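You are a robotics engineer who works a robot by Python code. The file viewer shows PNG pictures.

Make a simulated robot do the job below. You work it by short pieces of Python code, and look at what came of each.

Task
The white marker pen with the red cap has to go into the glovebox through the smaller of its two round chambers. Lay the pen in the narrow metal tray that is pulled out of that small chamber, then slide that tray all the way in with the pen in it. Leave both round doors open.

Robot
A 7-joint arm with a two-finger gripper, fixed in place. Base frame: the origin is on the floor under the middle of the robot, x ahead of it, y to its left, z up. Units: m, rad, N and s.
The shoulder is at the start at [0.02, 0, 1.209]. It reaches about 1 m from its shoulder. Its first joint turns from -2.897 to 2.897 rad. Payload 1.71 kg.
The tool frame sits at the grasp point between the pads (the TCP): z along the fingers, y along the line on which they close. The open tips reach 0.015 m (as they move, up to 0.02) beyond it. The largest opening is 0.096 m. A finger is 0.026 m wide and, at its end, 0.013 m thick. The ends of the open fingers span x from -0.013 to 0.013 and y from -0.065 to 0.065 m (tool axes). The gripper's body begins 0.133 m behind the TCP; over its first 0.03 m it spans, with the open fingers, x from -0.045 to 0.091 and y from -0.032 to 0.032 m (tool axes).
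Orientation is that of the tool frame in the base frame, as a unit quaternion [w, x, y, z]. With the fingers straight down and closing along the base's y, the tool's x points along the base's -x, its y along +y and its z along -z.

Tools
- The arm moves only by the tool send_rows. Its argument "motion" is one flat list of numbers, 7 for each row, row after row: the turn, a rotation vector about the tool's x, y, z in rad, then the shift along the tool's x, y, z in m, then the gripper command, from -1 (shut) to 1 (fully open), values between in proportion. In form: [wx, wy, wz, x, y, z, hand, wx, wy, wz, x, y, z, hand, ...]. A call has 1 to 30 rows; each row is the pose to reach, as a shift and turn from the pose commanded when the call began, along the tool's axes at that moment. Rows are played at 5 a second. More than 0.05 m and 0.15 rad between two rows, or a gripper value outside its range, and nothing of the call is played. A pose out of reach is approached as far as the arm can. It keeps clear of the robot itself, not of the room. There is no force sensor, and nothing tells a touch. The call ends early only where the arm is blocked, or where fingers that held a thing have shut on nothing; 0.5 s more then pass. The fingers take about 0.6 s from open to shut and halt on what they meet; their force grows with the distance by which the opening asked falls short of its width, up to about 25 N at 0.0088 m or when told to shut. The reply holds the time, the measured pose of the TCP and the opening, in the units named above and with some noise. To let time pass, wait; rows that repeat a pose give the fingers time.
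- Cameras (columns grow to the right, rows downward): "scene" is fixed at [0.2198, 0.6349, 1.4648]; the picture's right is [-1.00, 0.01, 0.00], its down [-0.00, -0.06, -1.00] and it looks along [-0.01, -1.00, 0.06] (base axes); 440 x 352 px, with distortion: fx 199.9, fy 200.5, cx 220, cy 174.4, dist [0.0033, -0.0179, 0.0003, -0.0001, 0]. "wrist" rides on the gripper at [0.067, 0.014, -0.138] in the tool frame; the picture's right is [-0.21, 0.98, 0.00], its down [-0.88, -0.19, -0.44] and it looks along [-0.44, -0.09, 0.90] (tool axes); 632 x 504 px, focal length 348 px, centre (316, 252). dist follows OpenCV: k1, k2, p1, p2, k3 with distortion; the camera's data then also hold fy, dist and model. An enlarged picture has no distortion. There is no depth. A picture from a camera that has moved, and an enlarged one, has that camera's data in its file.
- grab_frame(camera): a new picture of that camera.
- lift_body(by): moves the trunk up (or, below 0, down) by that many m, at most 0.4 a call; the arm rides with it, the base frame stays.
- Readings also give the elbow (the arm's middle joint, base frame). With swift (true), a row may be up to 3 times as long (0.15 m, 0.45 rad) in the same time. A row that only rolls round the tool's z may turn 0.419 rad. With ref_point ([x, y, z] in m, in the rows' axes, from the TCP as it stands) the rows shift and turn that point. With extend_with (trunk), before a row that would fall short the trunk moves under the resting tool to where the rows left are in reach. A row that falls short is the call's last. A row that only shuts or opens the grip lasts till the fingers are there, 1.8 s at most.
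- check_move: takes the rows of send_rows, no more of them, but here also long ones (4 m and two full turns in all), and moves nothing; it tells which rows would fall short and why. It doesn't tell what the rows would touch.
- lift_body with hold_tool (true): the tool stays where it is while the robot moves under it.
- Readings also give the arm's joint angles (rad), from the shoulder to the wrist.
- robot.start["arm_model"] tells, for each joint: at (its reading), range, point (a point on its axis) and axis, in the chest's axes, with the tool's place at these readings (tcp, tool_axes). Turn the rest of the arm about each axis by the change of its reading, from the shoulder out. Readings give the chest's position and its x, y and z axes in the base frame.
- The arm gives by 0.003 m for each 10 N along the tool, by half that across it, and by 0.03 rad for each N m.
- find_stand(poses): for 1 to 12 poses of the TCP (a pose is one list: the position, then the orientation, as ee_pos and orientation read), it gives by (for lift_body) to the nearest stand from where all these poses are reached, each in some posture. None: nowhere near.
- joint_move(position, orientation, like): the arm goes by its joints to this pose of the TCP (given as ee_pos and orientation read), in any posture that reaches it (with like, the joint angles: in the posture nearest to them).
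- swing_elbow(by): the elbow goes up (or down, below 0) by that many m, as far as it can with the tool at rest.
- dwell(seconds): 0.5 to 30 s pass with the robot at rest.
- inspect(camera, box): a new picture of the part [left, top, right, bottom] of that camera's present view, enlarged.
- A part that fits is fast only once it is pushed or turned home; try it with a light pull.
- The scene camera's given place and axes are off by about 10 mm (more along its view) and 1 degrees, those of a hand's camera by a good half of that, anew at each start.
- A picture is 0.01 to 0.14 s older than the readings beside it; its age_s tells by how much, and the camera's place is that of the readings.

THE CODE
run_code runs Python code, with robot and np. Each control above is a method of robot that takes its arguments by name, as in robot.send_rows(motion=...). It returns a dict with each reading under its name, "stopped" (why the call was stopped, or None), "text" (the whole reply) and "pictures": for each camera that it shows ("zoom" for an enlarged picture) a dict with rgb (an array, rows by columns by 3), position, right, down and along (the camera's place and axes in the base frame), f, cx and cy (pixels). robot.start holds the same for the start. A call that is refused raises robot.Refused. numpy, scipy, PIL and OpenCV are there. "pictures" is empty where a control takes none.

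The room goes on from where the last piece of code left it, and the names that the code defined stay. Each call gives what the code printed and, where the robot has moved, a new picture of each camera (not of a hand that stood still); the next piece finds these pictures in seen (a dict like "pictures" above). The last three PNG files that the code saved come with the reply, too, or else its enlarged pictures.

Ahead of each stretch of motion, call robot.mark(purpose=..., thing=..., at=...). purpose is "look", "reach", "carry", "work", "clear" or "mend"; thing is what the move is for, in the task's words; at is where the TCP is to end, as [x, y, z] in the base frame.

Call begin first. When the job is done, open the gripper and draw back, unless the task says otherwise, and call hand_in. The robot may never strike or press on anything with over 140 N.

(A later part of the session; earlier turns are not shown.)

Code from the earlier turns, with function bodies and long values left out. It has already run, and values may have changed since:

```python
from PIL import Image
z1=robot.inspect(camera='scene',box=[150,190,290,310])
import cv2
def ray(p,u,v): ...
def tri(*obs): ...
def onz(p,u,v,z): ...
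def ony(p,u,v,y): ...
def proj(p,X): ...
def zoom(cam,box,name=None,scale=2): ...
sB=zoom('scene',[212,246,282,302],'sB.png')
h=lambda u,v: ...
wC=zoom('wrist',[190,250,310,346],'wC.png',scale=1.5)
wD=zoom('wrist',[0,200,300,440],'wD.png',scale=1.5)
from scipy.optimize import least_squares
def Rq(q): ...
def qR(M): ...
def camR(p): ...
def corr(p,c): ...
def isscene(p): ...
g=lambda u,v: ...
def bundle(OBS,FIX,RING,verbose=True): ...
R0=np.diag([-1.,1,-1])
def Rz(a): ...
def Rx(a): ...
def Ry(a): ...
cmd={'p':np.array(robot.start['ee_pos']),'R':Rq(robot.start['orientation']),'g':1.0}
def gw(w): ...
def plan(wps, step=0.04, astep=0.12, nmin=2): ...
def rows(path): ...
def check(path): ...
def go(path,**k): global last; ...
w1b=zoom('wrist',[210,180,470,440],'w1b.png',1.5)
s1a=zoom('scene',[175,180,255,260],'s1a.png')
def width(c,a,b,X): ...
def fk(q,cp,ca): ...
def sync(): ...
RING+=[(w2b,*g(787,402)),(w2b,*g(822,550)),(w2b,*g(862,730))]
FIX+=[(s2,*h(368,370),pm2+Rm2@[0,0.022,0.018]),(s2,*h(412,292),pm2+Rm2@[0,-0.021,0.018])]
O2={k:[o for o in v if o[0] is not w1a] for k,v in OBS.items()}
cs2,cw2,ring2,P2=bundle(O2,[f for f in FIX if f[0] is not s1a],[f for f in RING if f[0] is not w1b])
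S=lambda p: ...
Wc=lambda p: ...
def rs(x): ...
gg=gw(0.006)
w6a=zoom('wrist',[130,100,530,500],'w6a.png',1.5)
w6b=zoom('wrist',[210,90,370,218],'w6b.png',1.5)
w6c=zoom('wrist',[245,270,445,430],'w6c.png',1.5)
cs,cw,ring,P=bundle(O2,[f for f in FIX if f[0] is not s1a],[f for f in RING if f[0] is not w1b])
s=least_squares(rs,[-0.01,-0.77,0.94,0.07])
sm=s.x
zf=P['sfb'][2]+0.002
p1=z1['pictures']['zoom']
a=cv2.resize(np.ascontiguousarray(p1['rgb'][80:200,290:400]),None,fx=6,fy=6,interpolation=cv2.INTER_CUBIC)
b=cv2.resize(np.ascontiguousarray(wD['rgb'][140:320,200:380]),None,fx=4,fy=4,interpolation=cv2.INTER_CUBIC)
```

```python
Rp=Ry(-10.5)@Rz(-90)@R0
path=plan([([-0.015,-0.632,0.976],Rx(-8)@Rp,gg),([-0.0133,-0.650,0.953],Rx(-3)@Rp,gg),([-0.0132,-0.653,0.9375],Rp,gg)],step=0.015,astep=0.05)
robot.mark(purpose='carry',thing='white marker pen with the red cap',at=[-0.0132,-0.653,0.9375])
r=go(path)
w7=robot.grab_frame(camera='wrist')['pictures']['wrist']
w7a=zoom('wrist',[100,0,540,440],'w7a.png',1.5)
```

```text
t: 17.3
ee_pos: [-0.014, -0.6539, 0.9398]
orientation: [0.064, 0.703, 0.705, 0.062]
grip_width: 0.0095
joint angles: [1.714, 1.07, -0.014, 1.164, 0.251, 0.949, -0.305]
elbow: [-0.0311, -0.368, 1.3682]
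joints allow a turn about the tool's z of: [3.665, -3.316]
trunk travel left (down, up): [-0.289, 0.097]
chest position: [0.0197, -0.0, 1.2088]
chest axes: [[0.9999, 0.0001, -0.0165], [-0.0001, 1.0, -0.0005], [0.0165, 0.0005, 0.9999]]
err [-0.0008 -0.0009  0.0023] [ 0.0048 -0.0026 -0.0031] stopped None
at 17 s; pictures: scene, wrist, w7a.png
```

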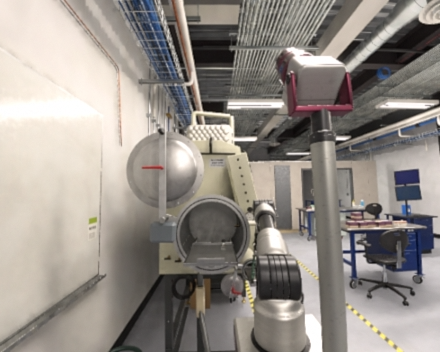

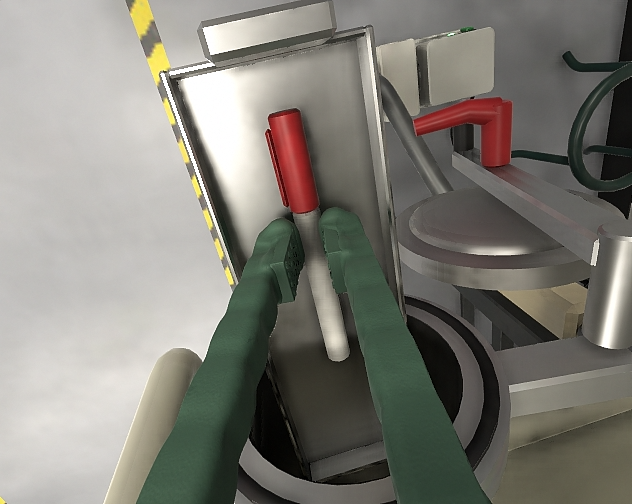

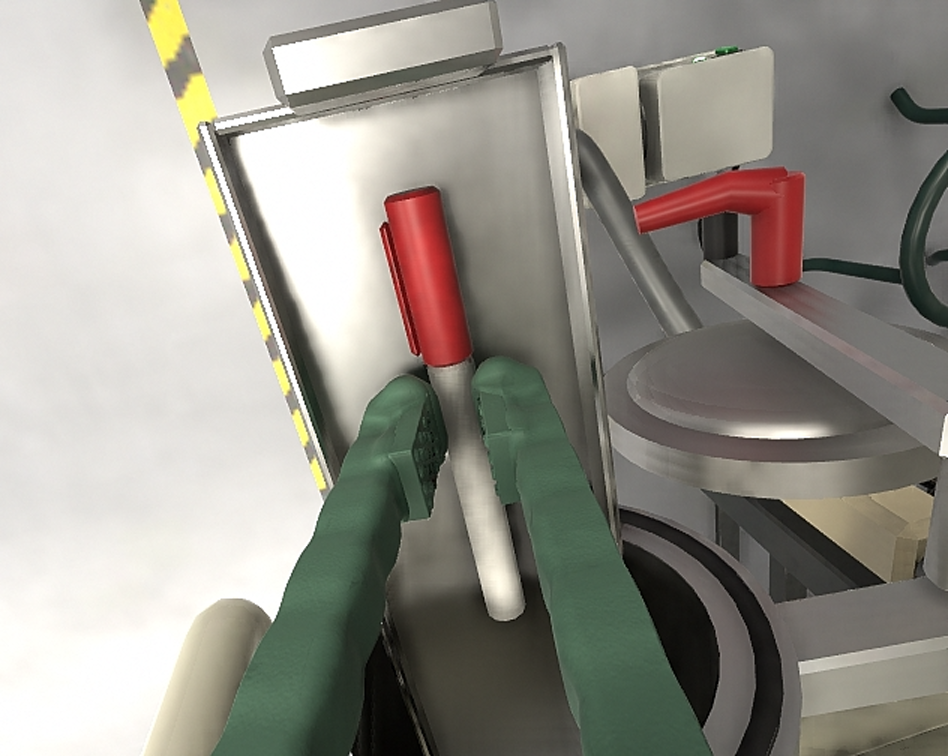

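```python
w7b=zoom('wrist',[150,0,390,192],'w7b.png',1.5)
w7c=zoom('wrist',[160,60,480,400],'w7c.png',1.5)
pm7=np.array(last['ee_pos']);Rm7=Rq(last['orientation'])
print('cam-derived tcp',w7['position']-Rm7@[0.067,0.014,-0.138])
print('floor corner',tri((Wc(w7a),*g(231,137)),(Wc(w6b),*g(118,385))))
print('sf-',tri((Wc(w7a),*g(203,125)),(Wc(w6b),*g(84,382)),(Wc(wC),*g(666,180))),'sf+',tri((Wc(w7a),*g(559,46)),(Wc(w6b),*g(795,203)),(Wc(wC),*g(746,446))))
print('pen z',(pm7+Rm7@[0,0,0.0155]))
```

```text
cam-derived tcp [-0.01180247 -0.65189658  0.93891327]
floor corner (array([-0.0458, -0.5757,  0.9221]), [0.0012, 0.0012])
sf- (array([-0.0493, -0.5727,  0.9276]), [0.0008, 0.0009, 0.0002]) sf+ (array([ 0.0293, -0.5727,  0.9275]), [0.001, 0.0006, 0.0007])
pen z [-0.01124784 -0.65393977  0.92454634]
at 17 s; pictures: w7b.png, w7c.png
```

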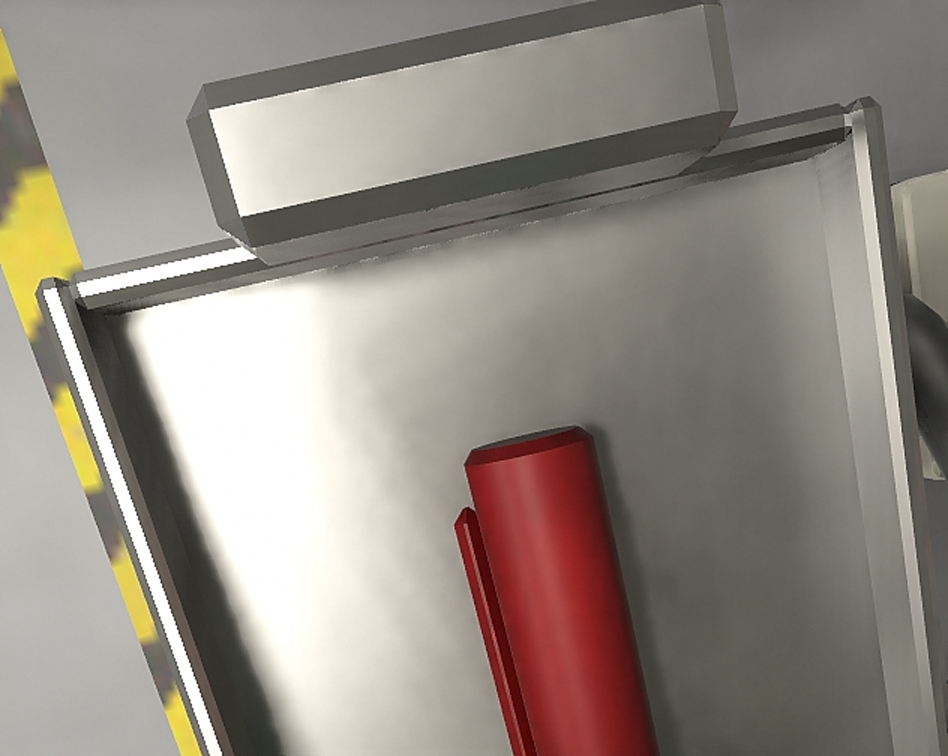

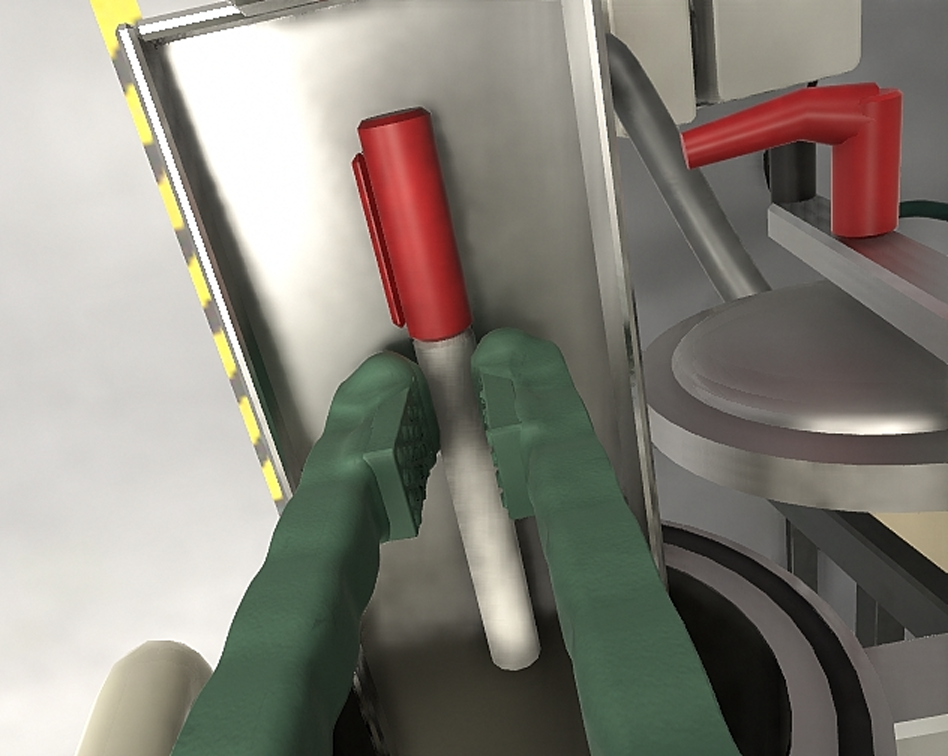

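```python
pp=np.array([-0.0132,-0.653,0.9358])
r=go([(pp,Rp,gg)])
robot.mark(purpose='clear',thing='white marker pen with the red cap',at=[-0.018,-0.625,0.99])
path=[(pp,Rp,gw(0.016)),(pp+[0,0,0.001],Rp,gw(0.026)),(pp+[-0.0005,0,0.004],Rp,gw(0.028))]
sv=dict(cmd);cmd.update(p=path[-1][0],g=path[-1][2])
path+=plan([([-0.017,-0.647,0.962],Rx(-2)@Rp,gw(0.028)),([-0.018,-0.625,0.99],Rx(-9)@Rp,gw(0.028))],step=0.02,astep=0.08)
cmd.update(sv)
r=go(path)
w8=robot.grab_frame(camera='wrist')['pictures']['wrist']
w8a=zoom('wrist',[100,60,540,504],'w8a.png',1.5)
```

```text
t: 17.7
ee_pos: [-0.014, -0.6542, 0.9397]
orientation: [0.064, 0.703, 0.705, 0.061]
grip_width: 0.0095
joint angles: [1.712, 1.07, -0.014, 1.166, 0.251, 0.946, -0.305]
elbow: [-0.0311, -0.368, 1.3682]
joints allow a turn about the tool's z of: [3.665, -3.316]
trunk travel left (down, up): [-0.289, 0.097]
chest position: [0.0196, -0.0, 1.2088]
chest axes: [[0.9999, 0.0001, -0.0164], [-0.0001, 1.0, -0.0005], [0.0164, 0.0005, 0.9999]]
err [-0.0008 -0.0012  0.0039] [ 0.0062 -0.004  -0.0032] stopped None
t: 20.7
ee_pos: [-0.0169, -0.6259, 0.9895]
orientation: [0.118, 0.699, 0.705, 0.006]
grip_width: 0.0276
joint angles: [1.766, 0.845, 0.037, 1.503, 0.298, 0.693, -0.403]
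elbow: [-0.0409, -0.3198, 1.451]
joints allow a turn about the tool's z of: [3.84, -3.491]
trunk travel left (down, up): [-0.289, 0.097]
chest position: [0.0199, -0.0004, 1.2094]
chest axes: [[0.9999, 0.0, -0.0164], [0.0, 1.0, 0.0002], [0.0164, -0.0002, 0.9999]]
err [ 0.0011 -0.0009 -0.0005] [ 0.0075 -0.0026  0.0051] stopped None
at 21 s; pictures: scene, wrist, w8a.png
```

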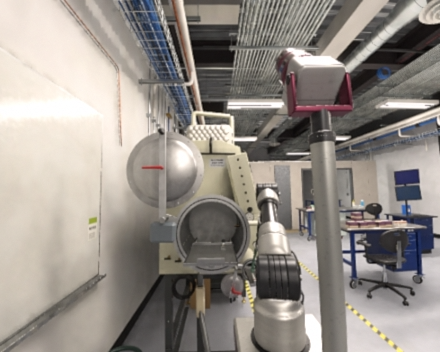

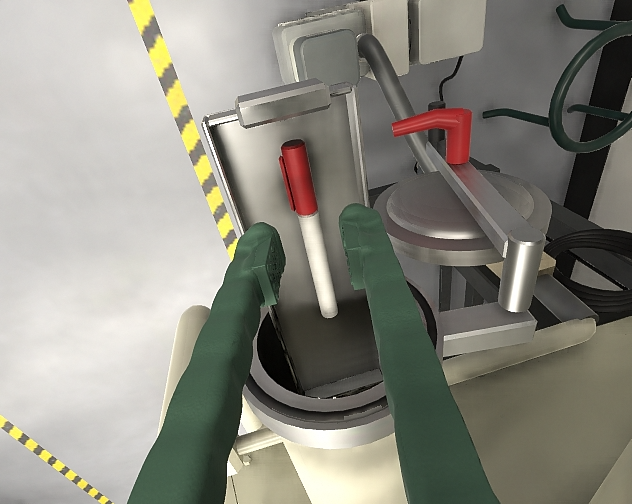

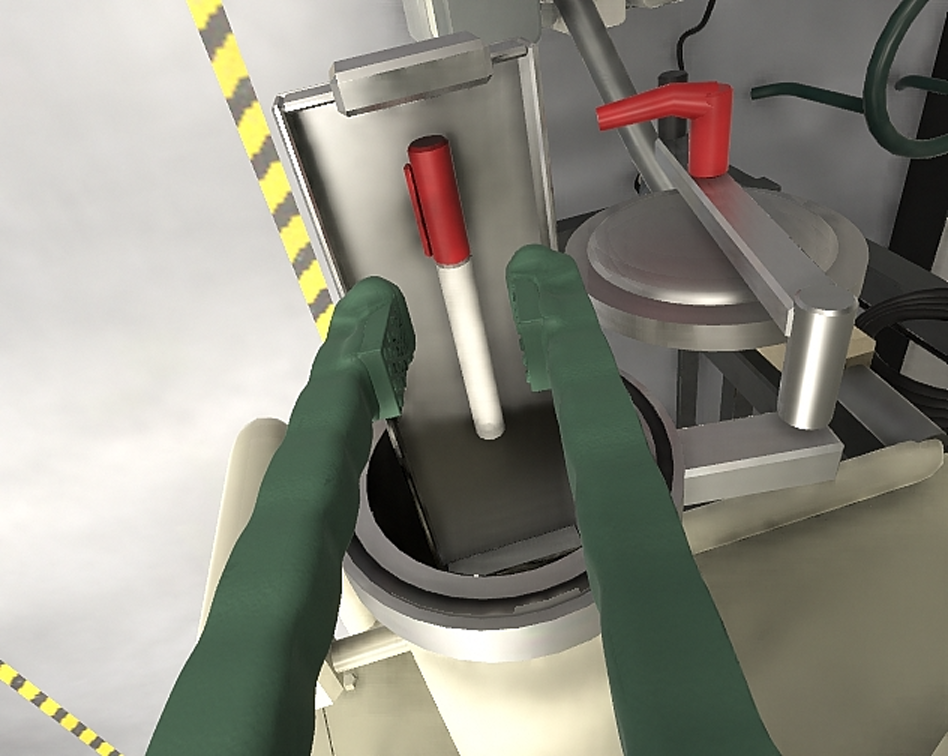

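```python
Rv=Rz(-90)@R0
Rpush=Rz(-4)@Rx(-55)@Rv;gp=gw(0.004)
print(Rpush.round(3))
wp=[([-0.016,-0.575,0.995],Rz(-6)@Rx(-24)@Ry(-1)@Rv,gw(0.018)),([-0.011,-0.535,0.98],Rz(-7)@Rx(-40)@Rv,gw(0.008)),([-0.009,-0.522,0.953],Rz(-5)@Rx(-51)@Rv,gp),([-0.009,-0.528,0.94],Rpush,gp)]
path=plan(wp,step=0.025,astep=0.09)
check(path);check(plan(wp+[([-0.009,-0.76,0.94],Rpush,gp)],step=0.025,astep=0.09))
for p,M,_ in path: print(p.round(3),(p+M@[-0.011,0,0.02]).round(3),(p+M@[0.011,0,0.02]).round(3))
print('pen',onz(Wc(w8a),*g(428,143),0.921),onz(Wc(w8a),*g(490,428),0.921))
```

```text
[[ 0.04   0.998 -0.057]
 [ 0.572 -0.07  -0.817]
 [-0.819 -0.    -0.574]]
12 every row is in reach
21 every row is in reach
[-0.018 -0.62   0.991] [-0.015 -0.634  0.974] [-0.015 -0.613  0.97 ]
[-0.018 -0.61   0.993] [-0.016 -0.625  0.977] [-0.015 -0.604  0.971]
[-0.017 -0.597  0.995] [-0.016 -0.614  0.979] [-0.015 -0.593  0.972]
[-0.017 -0.585  0.995] [-0.017 -0.602  0.98 ] [-0.015 -0.582  0.972]
[-0.016 -0.572  0.995] [-0.017 -0.591  0.981] [-0.015 -0.571  0.972]
[-0.014 -0.559  0.992] [-0.016 -0.578  0.98 ] [-0.014 -0.559  0.969]
[-0.013 -0.546  0.987] [-0.015 -0.566  0.977] [-0.013 -0.548  0.964]
[-0.011 -0.536  0.981] [-0.014 -0.557  0.972] [-0.012 -0.54   0.958]
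[-0.01  -0.528  0.971] [-0.012 -0.55   0.965] [-0.011 -0.534  0.949]
[-0.009 -0.523  0.958] [-0.011 -0.545  0.953] [-0.01  -0.53   0.937]
[-0.009 -0.524  0.946] [-0.011 -0.547  0.943] [-0.01  -0.533  0.926]
[-0.009 -0.528  0.94 ] [-0.011 -0.551  0.938] [-0.01  -0.538  0.92 ]
pen [-0.0068 -0.5963  0.921 ] [-0.0072 -0.7271  0.921 ]
at 21 s; pictures: scene, wrist
```

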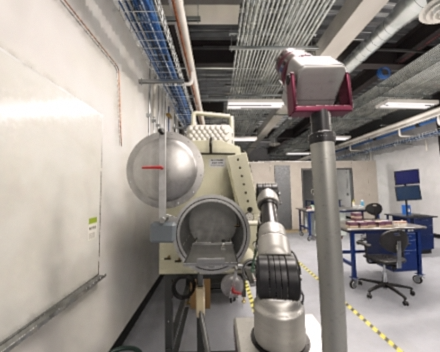

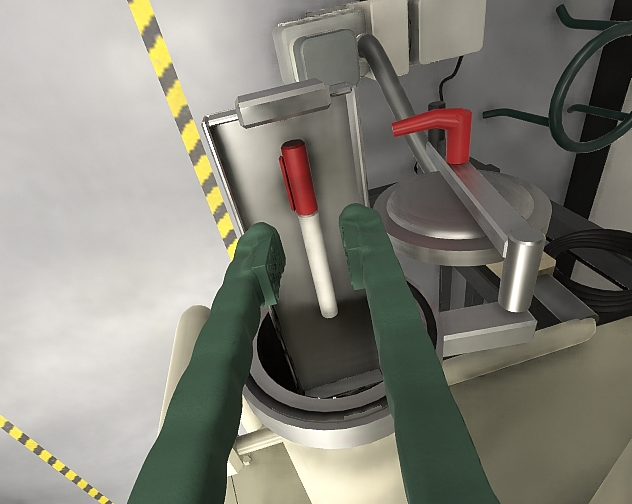

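```python
robot.mark(purpose='reach',thing='narrow metal tray',at=[-0.009,-0.528,0.94])
r=go(path)
w9=robot.grab_frame(camera='wrist')['pictures']['wrist']
w9a=zoom('wrist',[180,130,460,400],'w9a.png',1.5)
print([ (proj(Wc(w9a),X)*1.5).round() for X in (P['sf-'],P['sf+'],P['tab-'],P['tab+'])])
```

```text
t: 23.6
ee_pos: [-0.008, -0.5268, 0.9393]
orientation: [0.313, 0.649, 0.605, -0.338]
grip_width: 0.0037
joint angles: [1.813, 0.922, 0.164, 2.41, 0.012, -1.138, -0.14]
elbow: [-0.0555, -0.334, 1.424]
joints allow a turn about the tool's z of: [4.887, -4.887]
trunk travel left (down, up): [-0.289, 0.097]
chest position: [0.0199, -0.0001, 1.2095]
chest axes: [[0.9999, 0.0, -0.0164], [0.0, 1.0, -0.0001], [0.0164, 0.0001, 0.9999]]
err [ 0.001   0.0012 -0.0007] [ 0.003   0.0022 -0.0012] stopped None
[array([287., 365.]), array([658., 291.]), array([385., 448.]), array([585., 411.])]
at 24 s; pictures: scene, wrist, w9a.png
```

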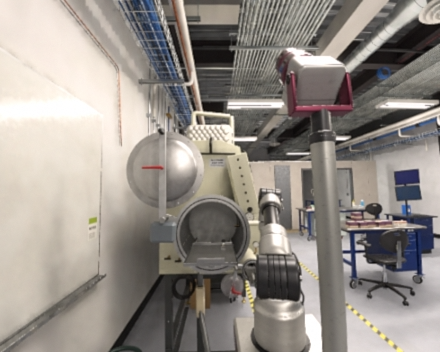

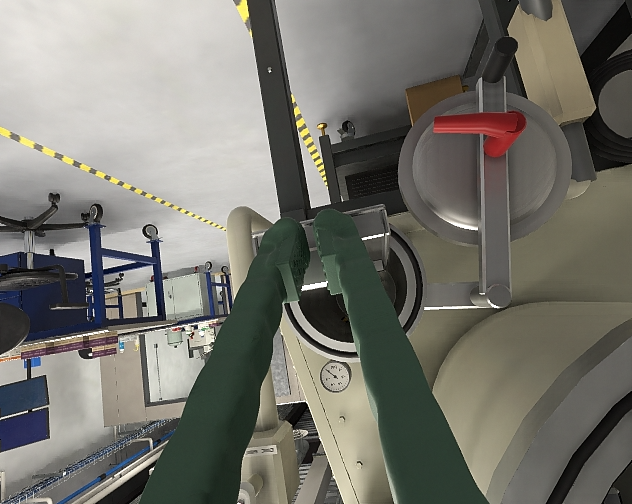

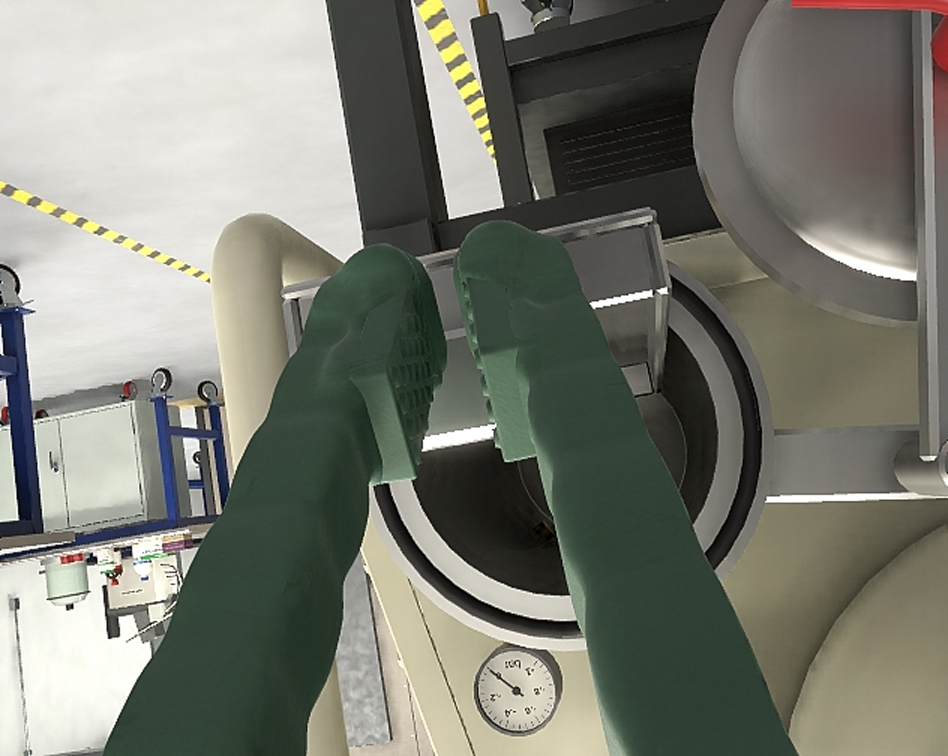

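```python
w9b=zoom('wrist',[275,230,435,365])
im=(255*(w9b['rgb']/255.)**0.55).astype(np.uint8);im=cv2.resize(im,None,fx=1.5,fy=1.5,interpolation=cv2.INTER_CUBIC)
for y,col in((-0.716,(255,0,0)),(-0.976,(0,255,0)),(-1.016,(0,128,255))):
    for t in np.linspace(0,6.28,48):
        u=proj(Wc(w9b),[sm[0]+0.054*np.cos(t),y,sm[2]+0.054*np.sin(t)])*1.5;cv2.circle(im,(int(u[0]),int(u[1])),1,col,-1)
Image.fromarray(im).save('d.png')
```

```text
at 24 s; pictures: d.png
```

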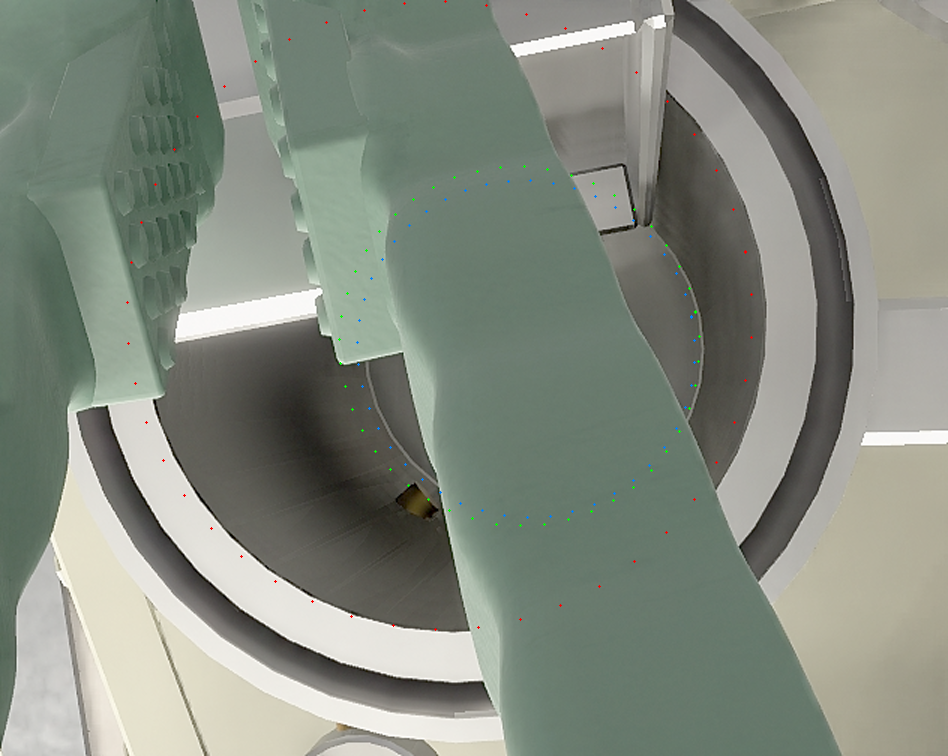

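```python
robot.mark(purpose='work',thing='narrow metal tray',at=[-0.009,-0.73,0.94])
r=go(plan([([-0.009,-0.708,0.94],Rpush,gp)],step=0.014))
w10=robot.grab_frame(camera='wrist')['pictures']['wrist']
w10a=zoom('wrist',[150,110,500,420],'w10a.png',1.5)
```

```text
t: 27.0
ee_pos: [-0.0078, -0.7084, 0.9377]
orientation: [0.312, 0.65, 0.605, -0.339]
grip_width: 0.0037
joint angles: [1.761, 1.005, 0.175, 1.833, 0.096, -0.649, -0.199]
elbow: [-0.0426, -0.3548, 1.3939]
joints allow a turn about the tool's z of: [5.061, -5.061]
trunk travel left (down, up): [-0.289, 0.097]
chest position: [0.0199, -0.0001, 1.2094]
chest axes: [[0.9999, 0.0, -0.0164], [0.0, 1.0, 0.0], [0.0164, 0.0, 0.9999]]
err [ 0.0012 -0.0004 -0.0023] [ 0.0061  0.0027 -0.0013] stopped None
at 27 s; pictures: scene, wrist, w10a.png
```

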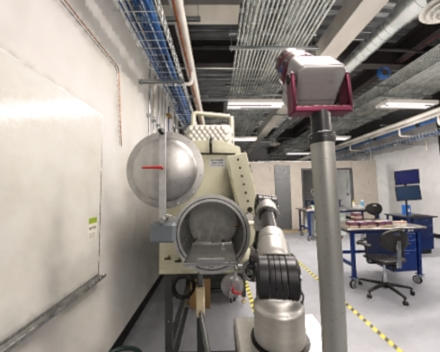

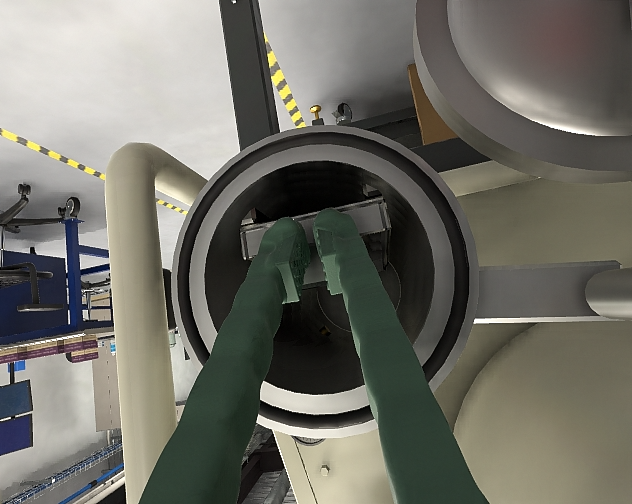

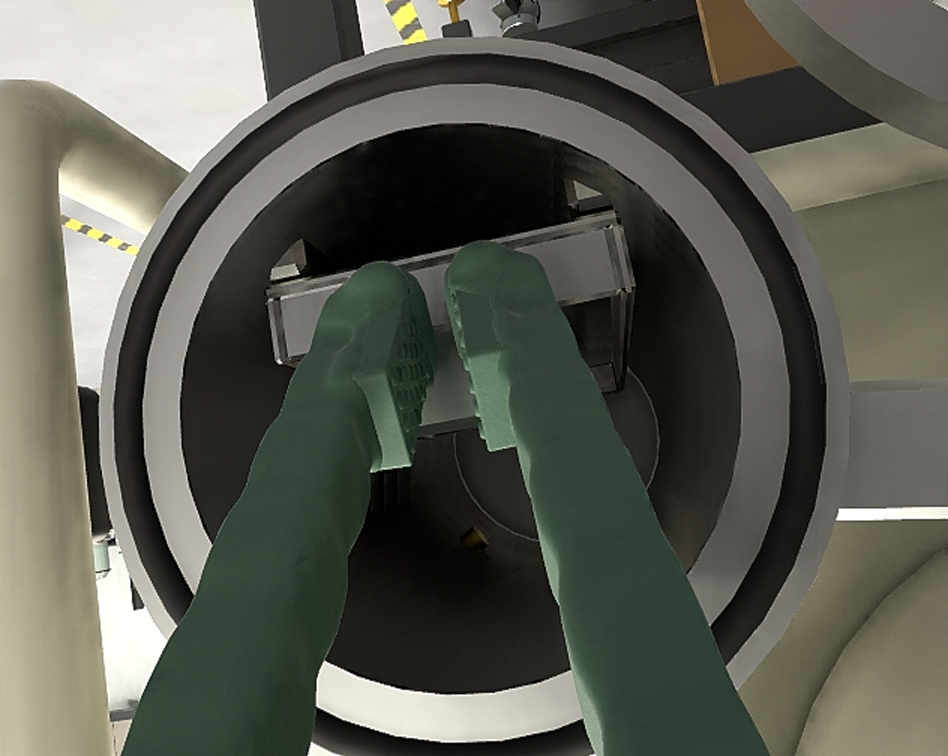

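```python
robot.mark(purpose='work',thing='narrow metal tray',at=[-0.009,-0.73,0.94])
for i in range(5):
    y=cmd['p'][1]
    r=go([(np.array([-0.009,y-0.004,0.94]),Rpush,gp),(np.array([-0.009,y-0.008,0.94]),Rpush,gp)])
    lag=r['ee_pos'][1]-cmd['p'][1];print('LAG',lag)
    if lag>0.0025 or r['stopped']: break
w11=robot.grab_frame(camera='wrist')['pictures']['wrist']
w11a=zoom('wrist',[150,110,500,420],'w11a.png',1.5)
print(w10['position'],w11['position'])
```

```text
t: 27.5
ee_pos: [-0.0083, -0.7105, 0.9389]
orientation: [0.312, 0.65, 0.605, -0.338]
grip_width: 0.0026
joint angles: [1.759, 1.009, 0.173, 1.82, 0.098, -0.637, -0.199]
elbow: [-0.04, -0.3564, 1.3922]
joints allow a turn about the tool's z of: [5.061, -5.236]
trunk travel left (down, up): [-0.289, 0.097]
chest position: [0.0195, 0.0012, 1.2089]
chest axes: [[0.9999, 0.0, -0.0164], [0.0, 1.0, -0.0012], [0.0164, 0.0012, 0.9999]]
err [ 0.0007  0.0055 -0.0011] [ 0.0049  0.004  -0.0007] stopped None
LAG 0.005499999999999949
[ 0.0169 -0.5574  0.9617] [ 0.0186 -0.5593  0.9639]
at 28 s; pictures: scene, wrist, w11a.png
```

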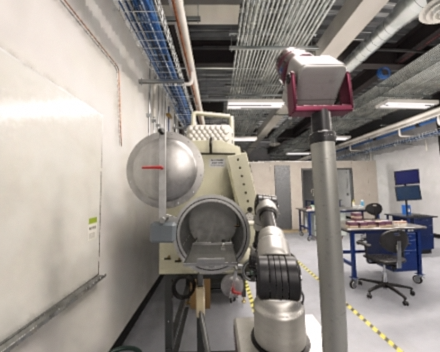

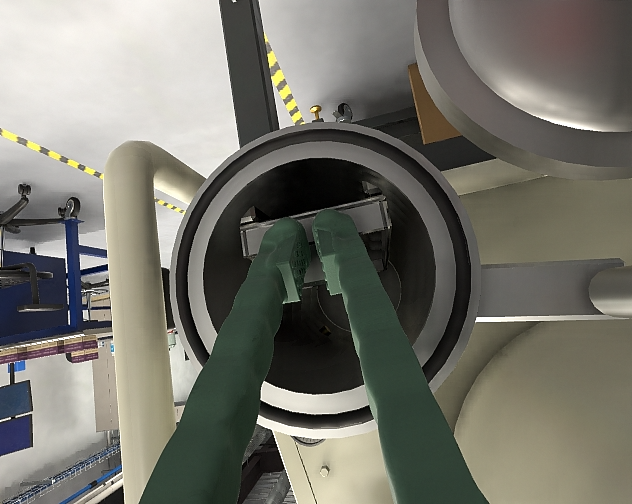

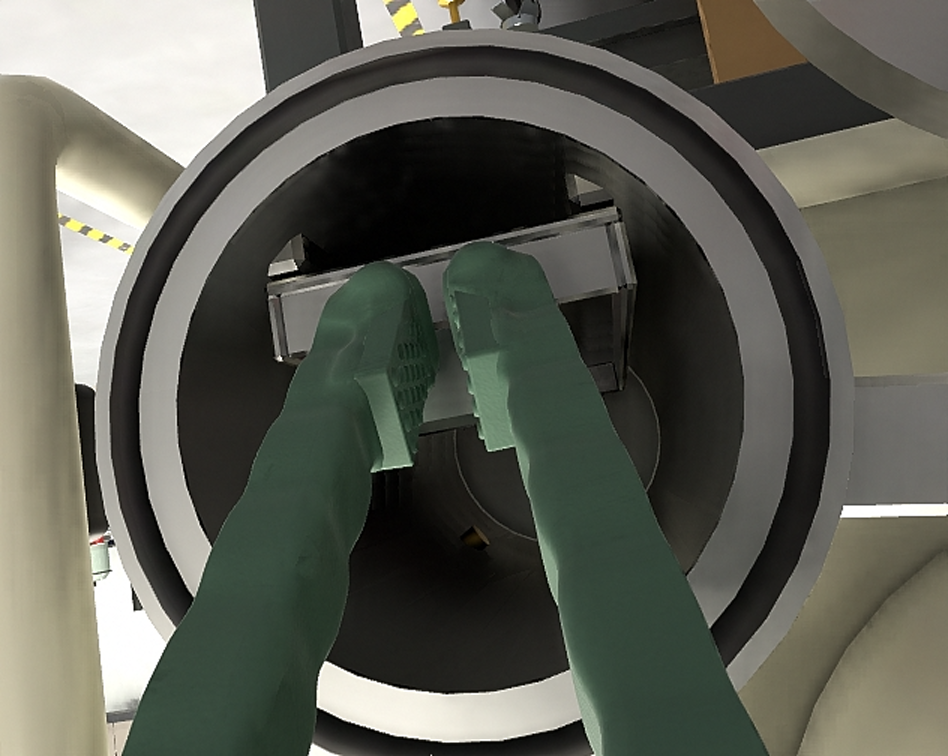

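```python
r=robot.dwell(seconds=0.5);last=r;print(r['text']);print('LAG',r['ee_pos'][1]-cmd['p'][1])
w12=robot.grab_frame(camera='wrist')['pictures']['wrist']
w12a=zoom('wrist',[150,110,500,420],'w12a.png',1.5);print(w12['position'])
```

```text
t: 28.0
ee_pos: [-0.0083, -0.7105, 0.9389]
orientation: [0.312, 0.65, 0.606, -0.337]
grip_width: 0.0033
joint angles: [1.761, 1.007, 0.175, 1.82, 0.096, -0.637, -0.199]
elbow: [-0.0422, -0.356, 1.3913]
trunk travel left (down, up): [-0.289, 0.097]
chest position: [0.0195, 0.001, 1.2089]
chest axes: [[0.9999, 0.0, -0.0164], [0.0, 1.0, -0.001], [0.0164, 0.001, 0.9999]]
LAG 0.005499999999999949
[ 0.0184 -0.5593  0.9639]
at 28 s; pictures: scene, wrist, w12a.png
```

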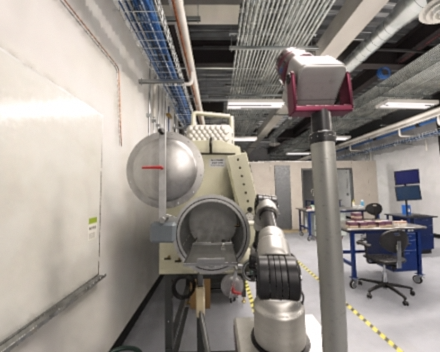

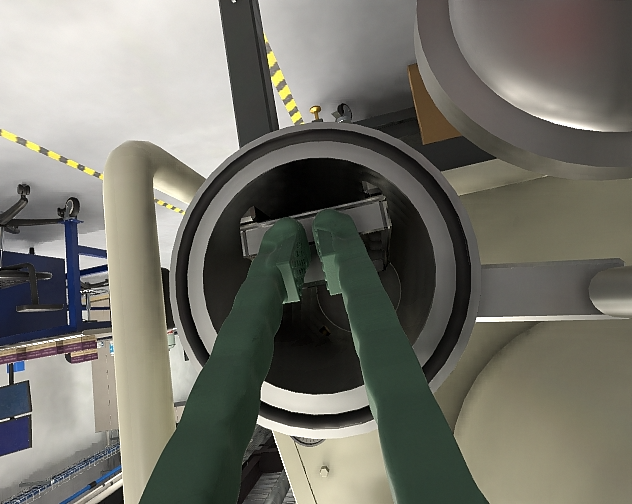

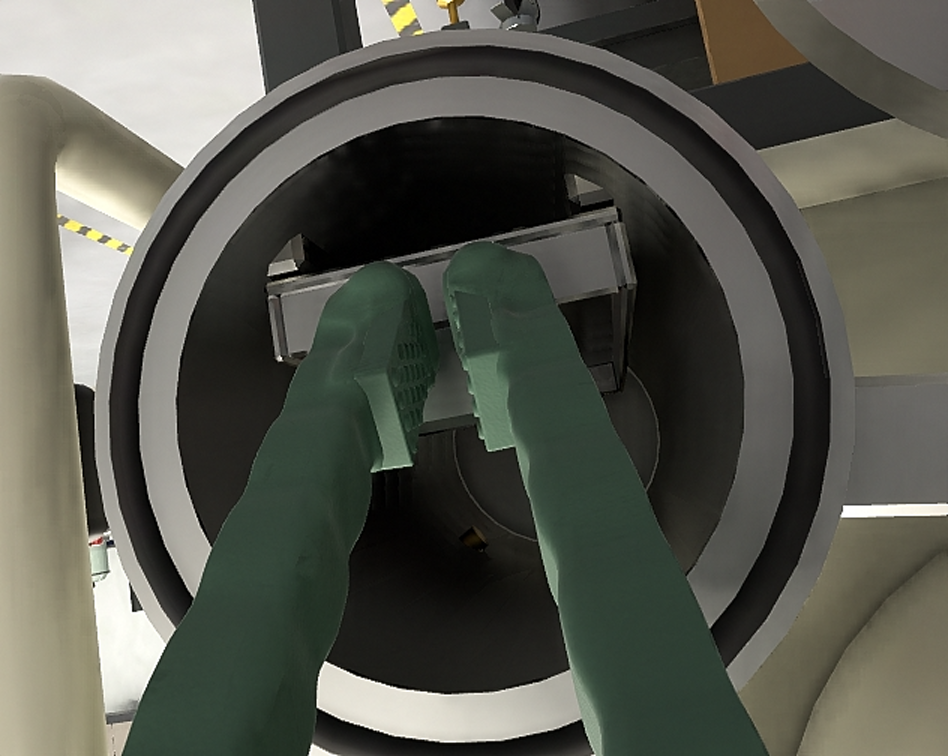

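```python
robot.mark(purpose='clear',thing='narrow metal tray',at=[-0.03,-0.575,1.04])
path=plan([([-0.009,-0.665,0.948],Rpush,gp),([-0.03,-0.575,1.04],Rz(-6)@Rx(-40)@Rv,1.0)],step=0.025,astep=0.08)
r=go(path)
w13=robot.grab_frame(camera='wrist')['pictures']['wrist']
u=proj(Wc(w13),[-0.01,-0.73,0.945]);print(u)
w13a=zoom('wrist',[int(u[0]-100),int(u[1]-80),int(u[0]+100),int(u[1]+80)])
Image.fromarray(cv2.resize((255*(w13a['rgb']/255.)**0.65).astype(np.uint8),None,fx=1.5,fy=1.5,interpolation=cv2.INTER_CUBIC)).save('w13a.png')
s13=zoom('scene',[150,190,290,310],'s13.png')
```

```text
t: 31.1
ee_pos: [-0.031, -0.5739, 1.0397]
orientation: [0.227, 0.697, 0.63, -0.256]
grip_width: 0.0954
joint angles: [1.82, 0.559, 0.154, 2.183, 0.159, -0.297, -0.209]
elbow: [-0.0376, -0.2393, 1.5286]
joints allow a turn about the tool's z of: [5.236, -5.236]
trunk travel left (down, up): [-0.289, 0.097]
chest position: [0.0194, 0.0005, 1.209]
chest axes: [[0.9999, 0.0, -0.0163], [0.0, 1.0, 0.0001], [0.0163, -0.0001, 0.9999]]
err [-0.001   0.0011 -0.0003] [ 0.0037 -0.0003 -0.0052] stopped None
[362.58497794 220.4846381 ]
at 31 s; pictures: scene, wrist, w13a.png, s13.png
```

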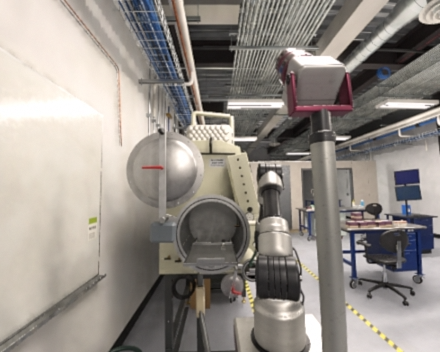

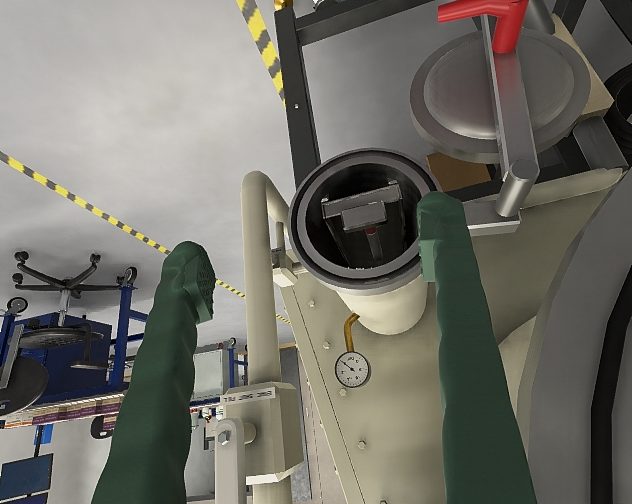

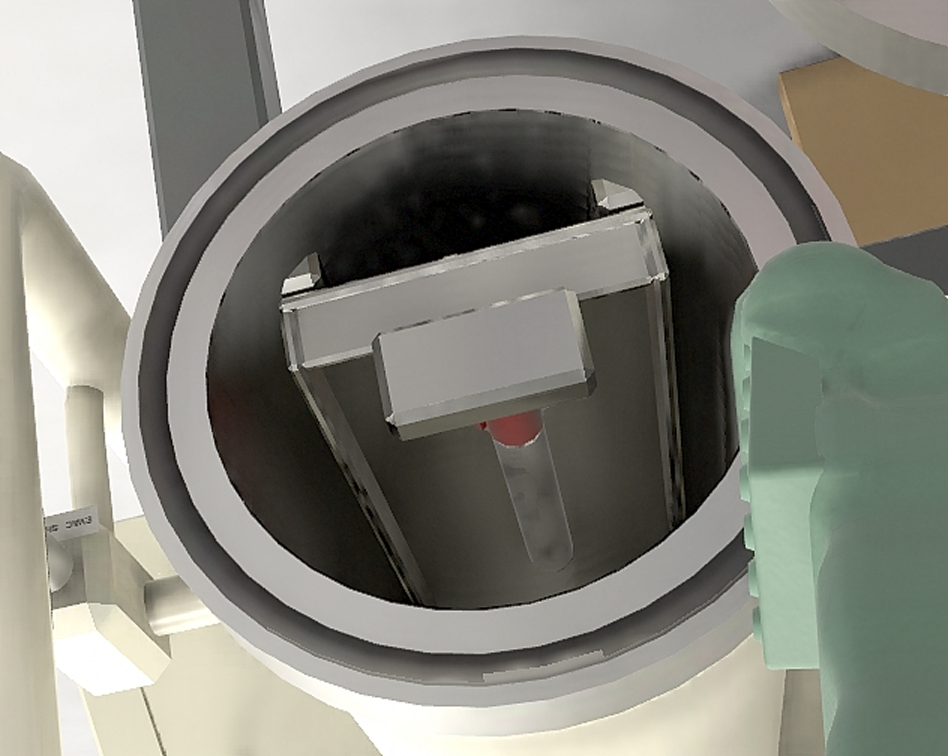

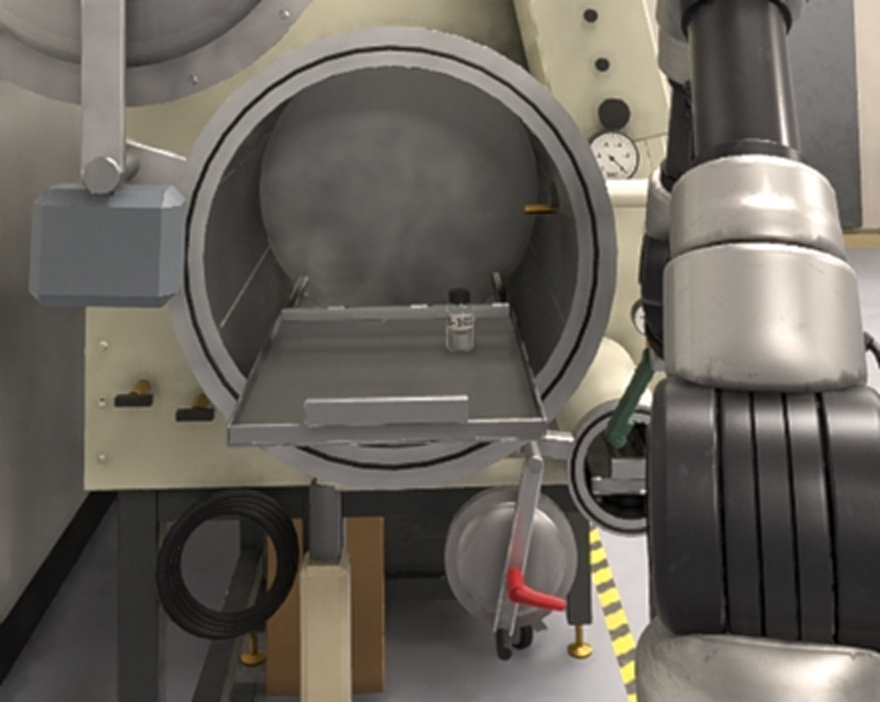

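```python
c=Wc(w13a)
print('front corners',onz(c,*g(291,367),0.928),onz(c,*g(666,275),0.928))
print('tri with pressed view',tri((c,*g(666,275)),(Wc(w12a),*g(634,286))),tri((c,*g(291,367)),(Wc(w12a),*g(277,359))))
print('pen',onz(c,*g(515,424),0.921),onz(c,*g(551,552),0.921))
```

```text
front corners [-0.0478 -0.7362  0.928 ] [ 0.0312 -0.7367  0.928 ]
tri with pressed view (array([ 0.0308, -0.7339,  0.9296]), [0.0002, 0.0002]) (array([-0.0472, -0.7344,  0.9293]), [0.0003, 0.0003])
pen [-0.0063 -0.801   0.921 ] [-0.0061 -0.8876  0.921 ]
at 31 s; pictures: none, as the robot has not moved
```

Request:
hand_in()

```text
Handed in.
```

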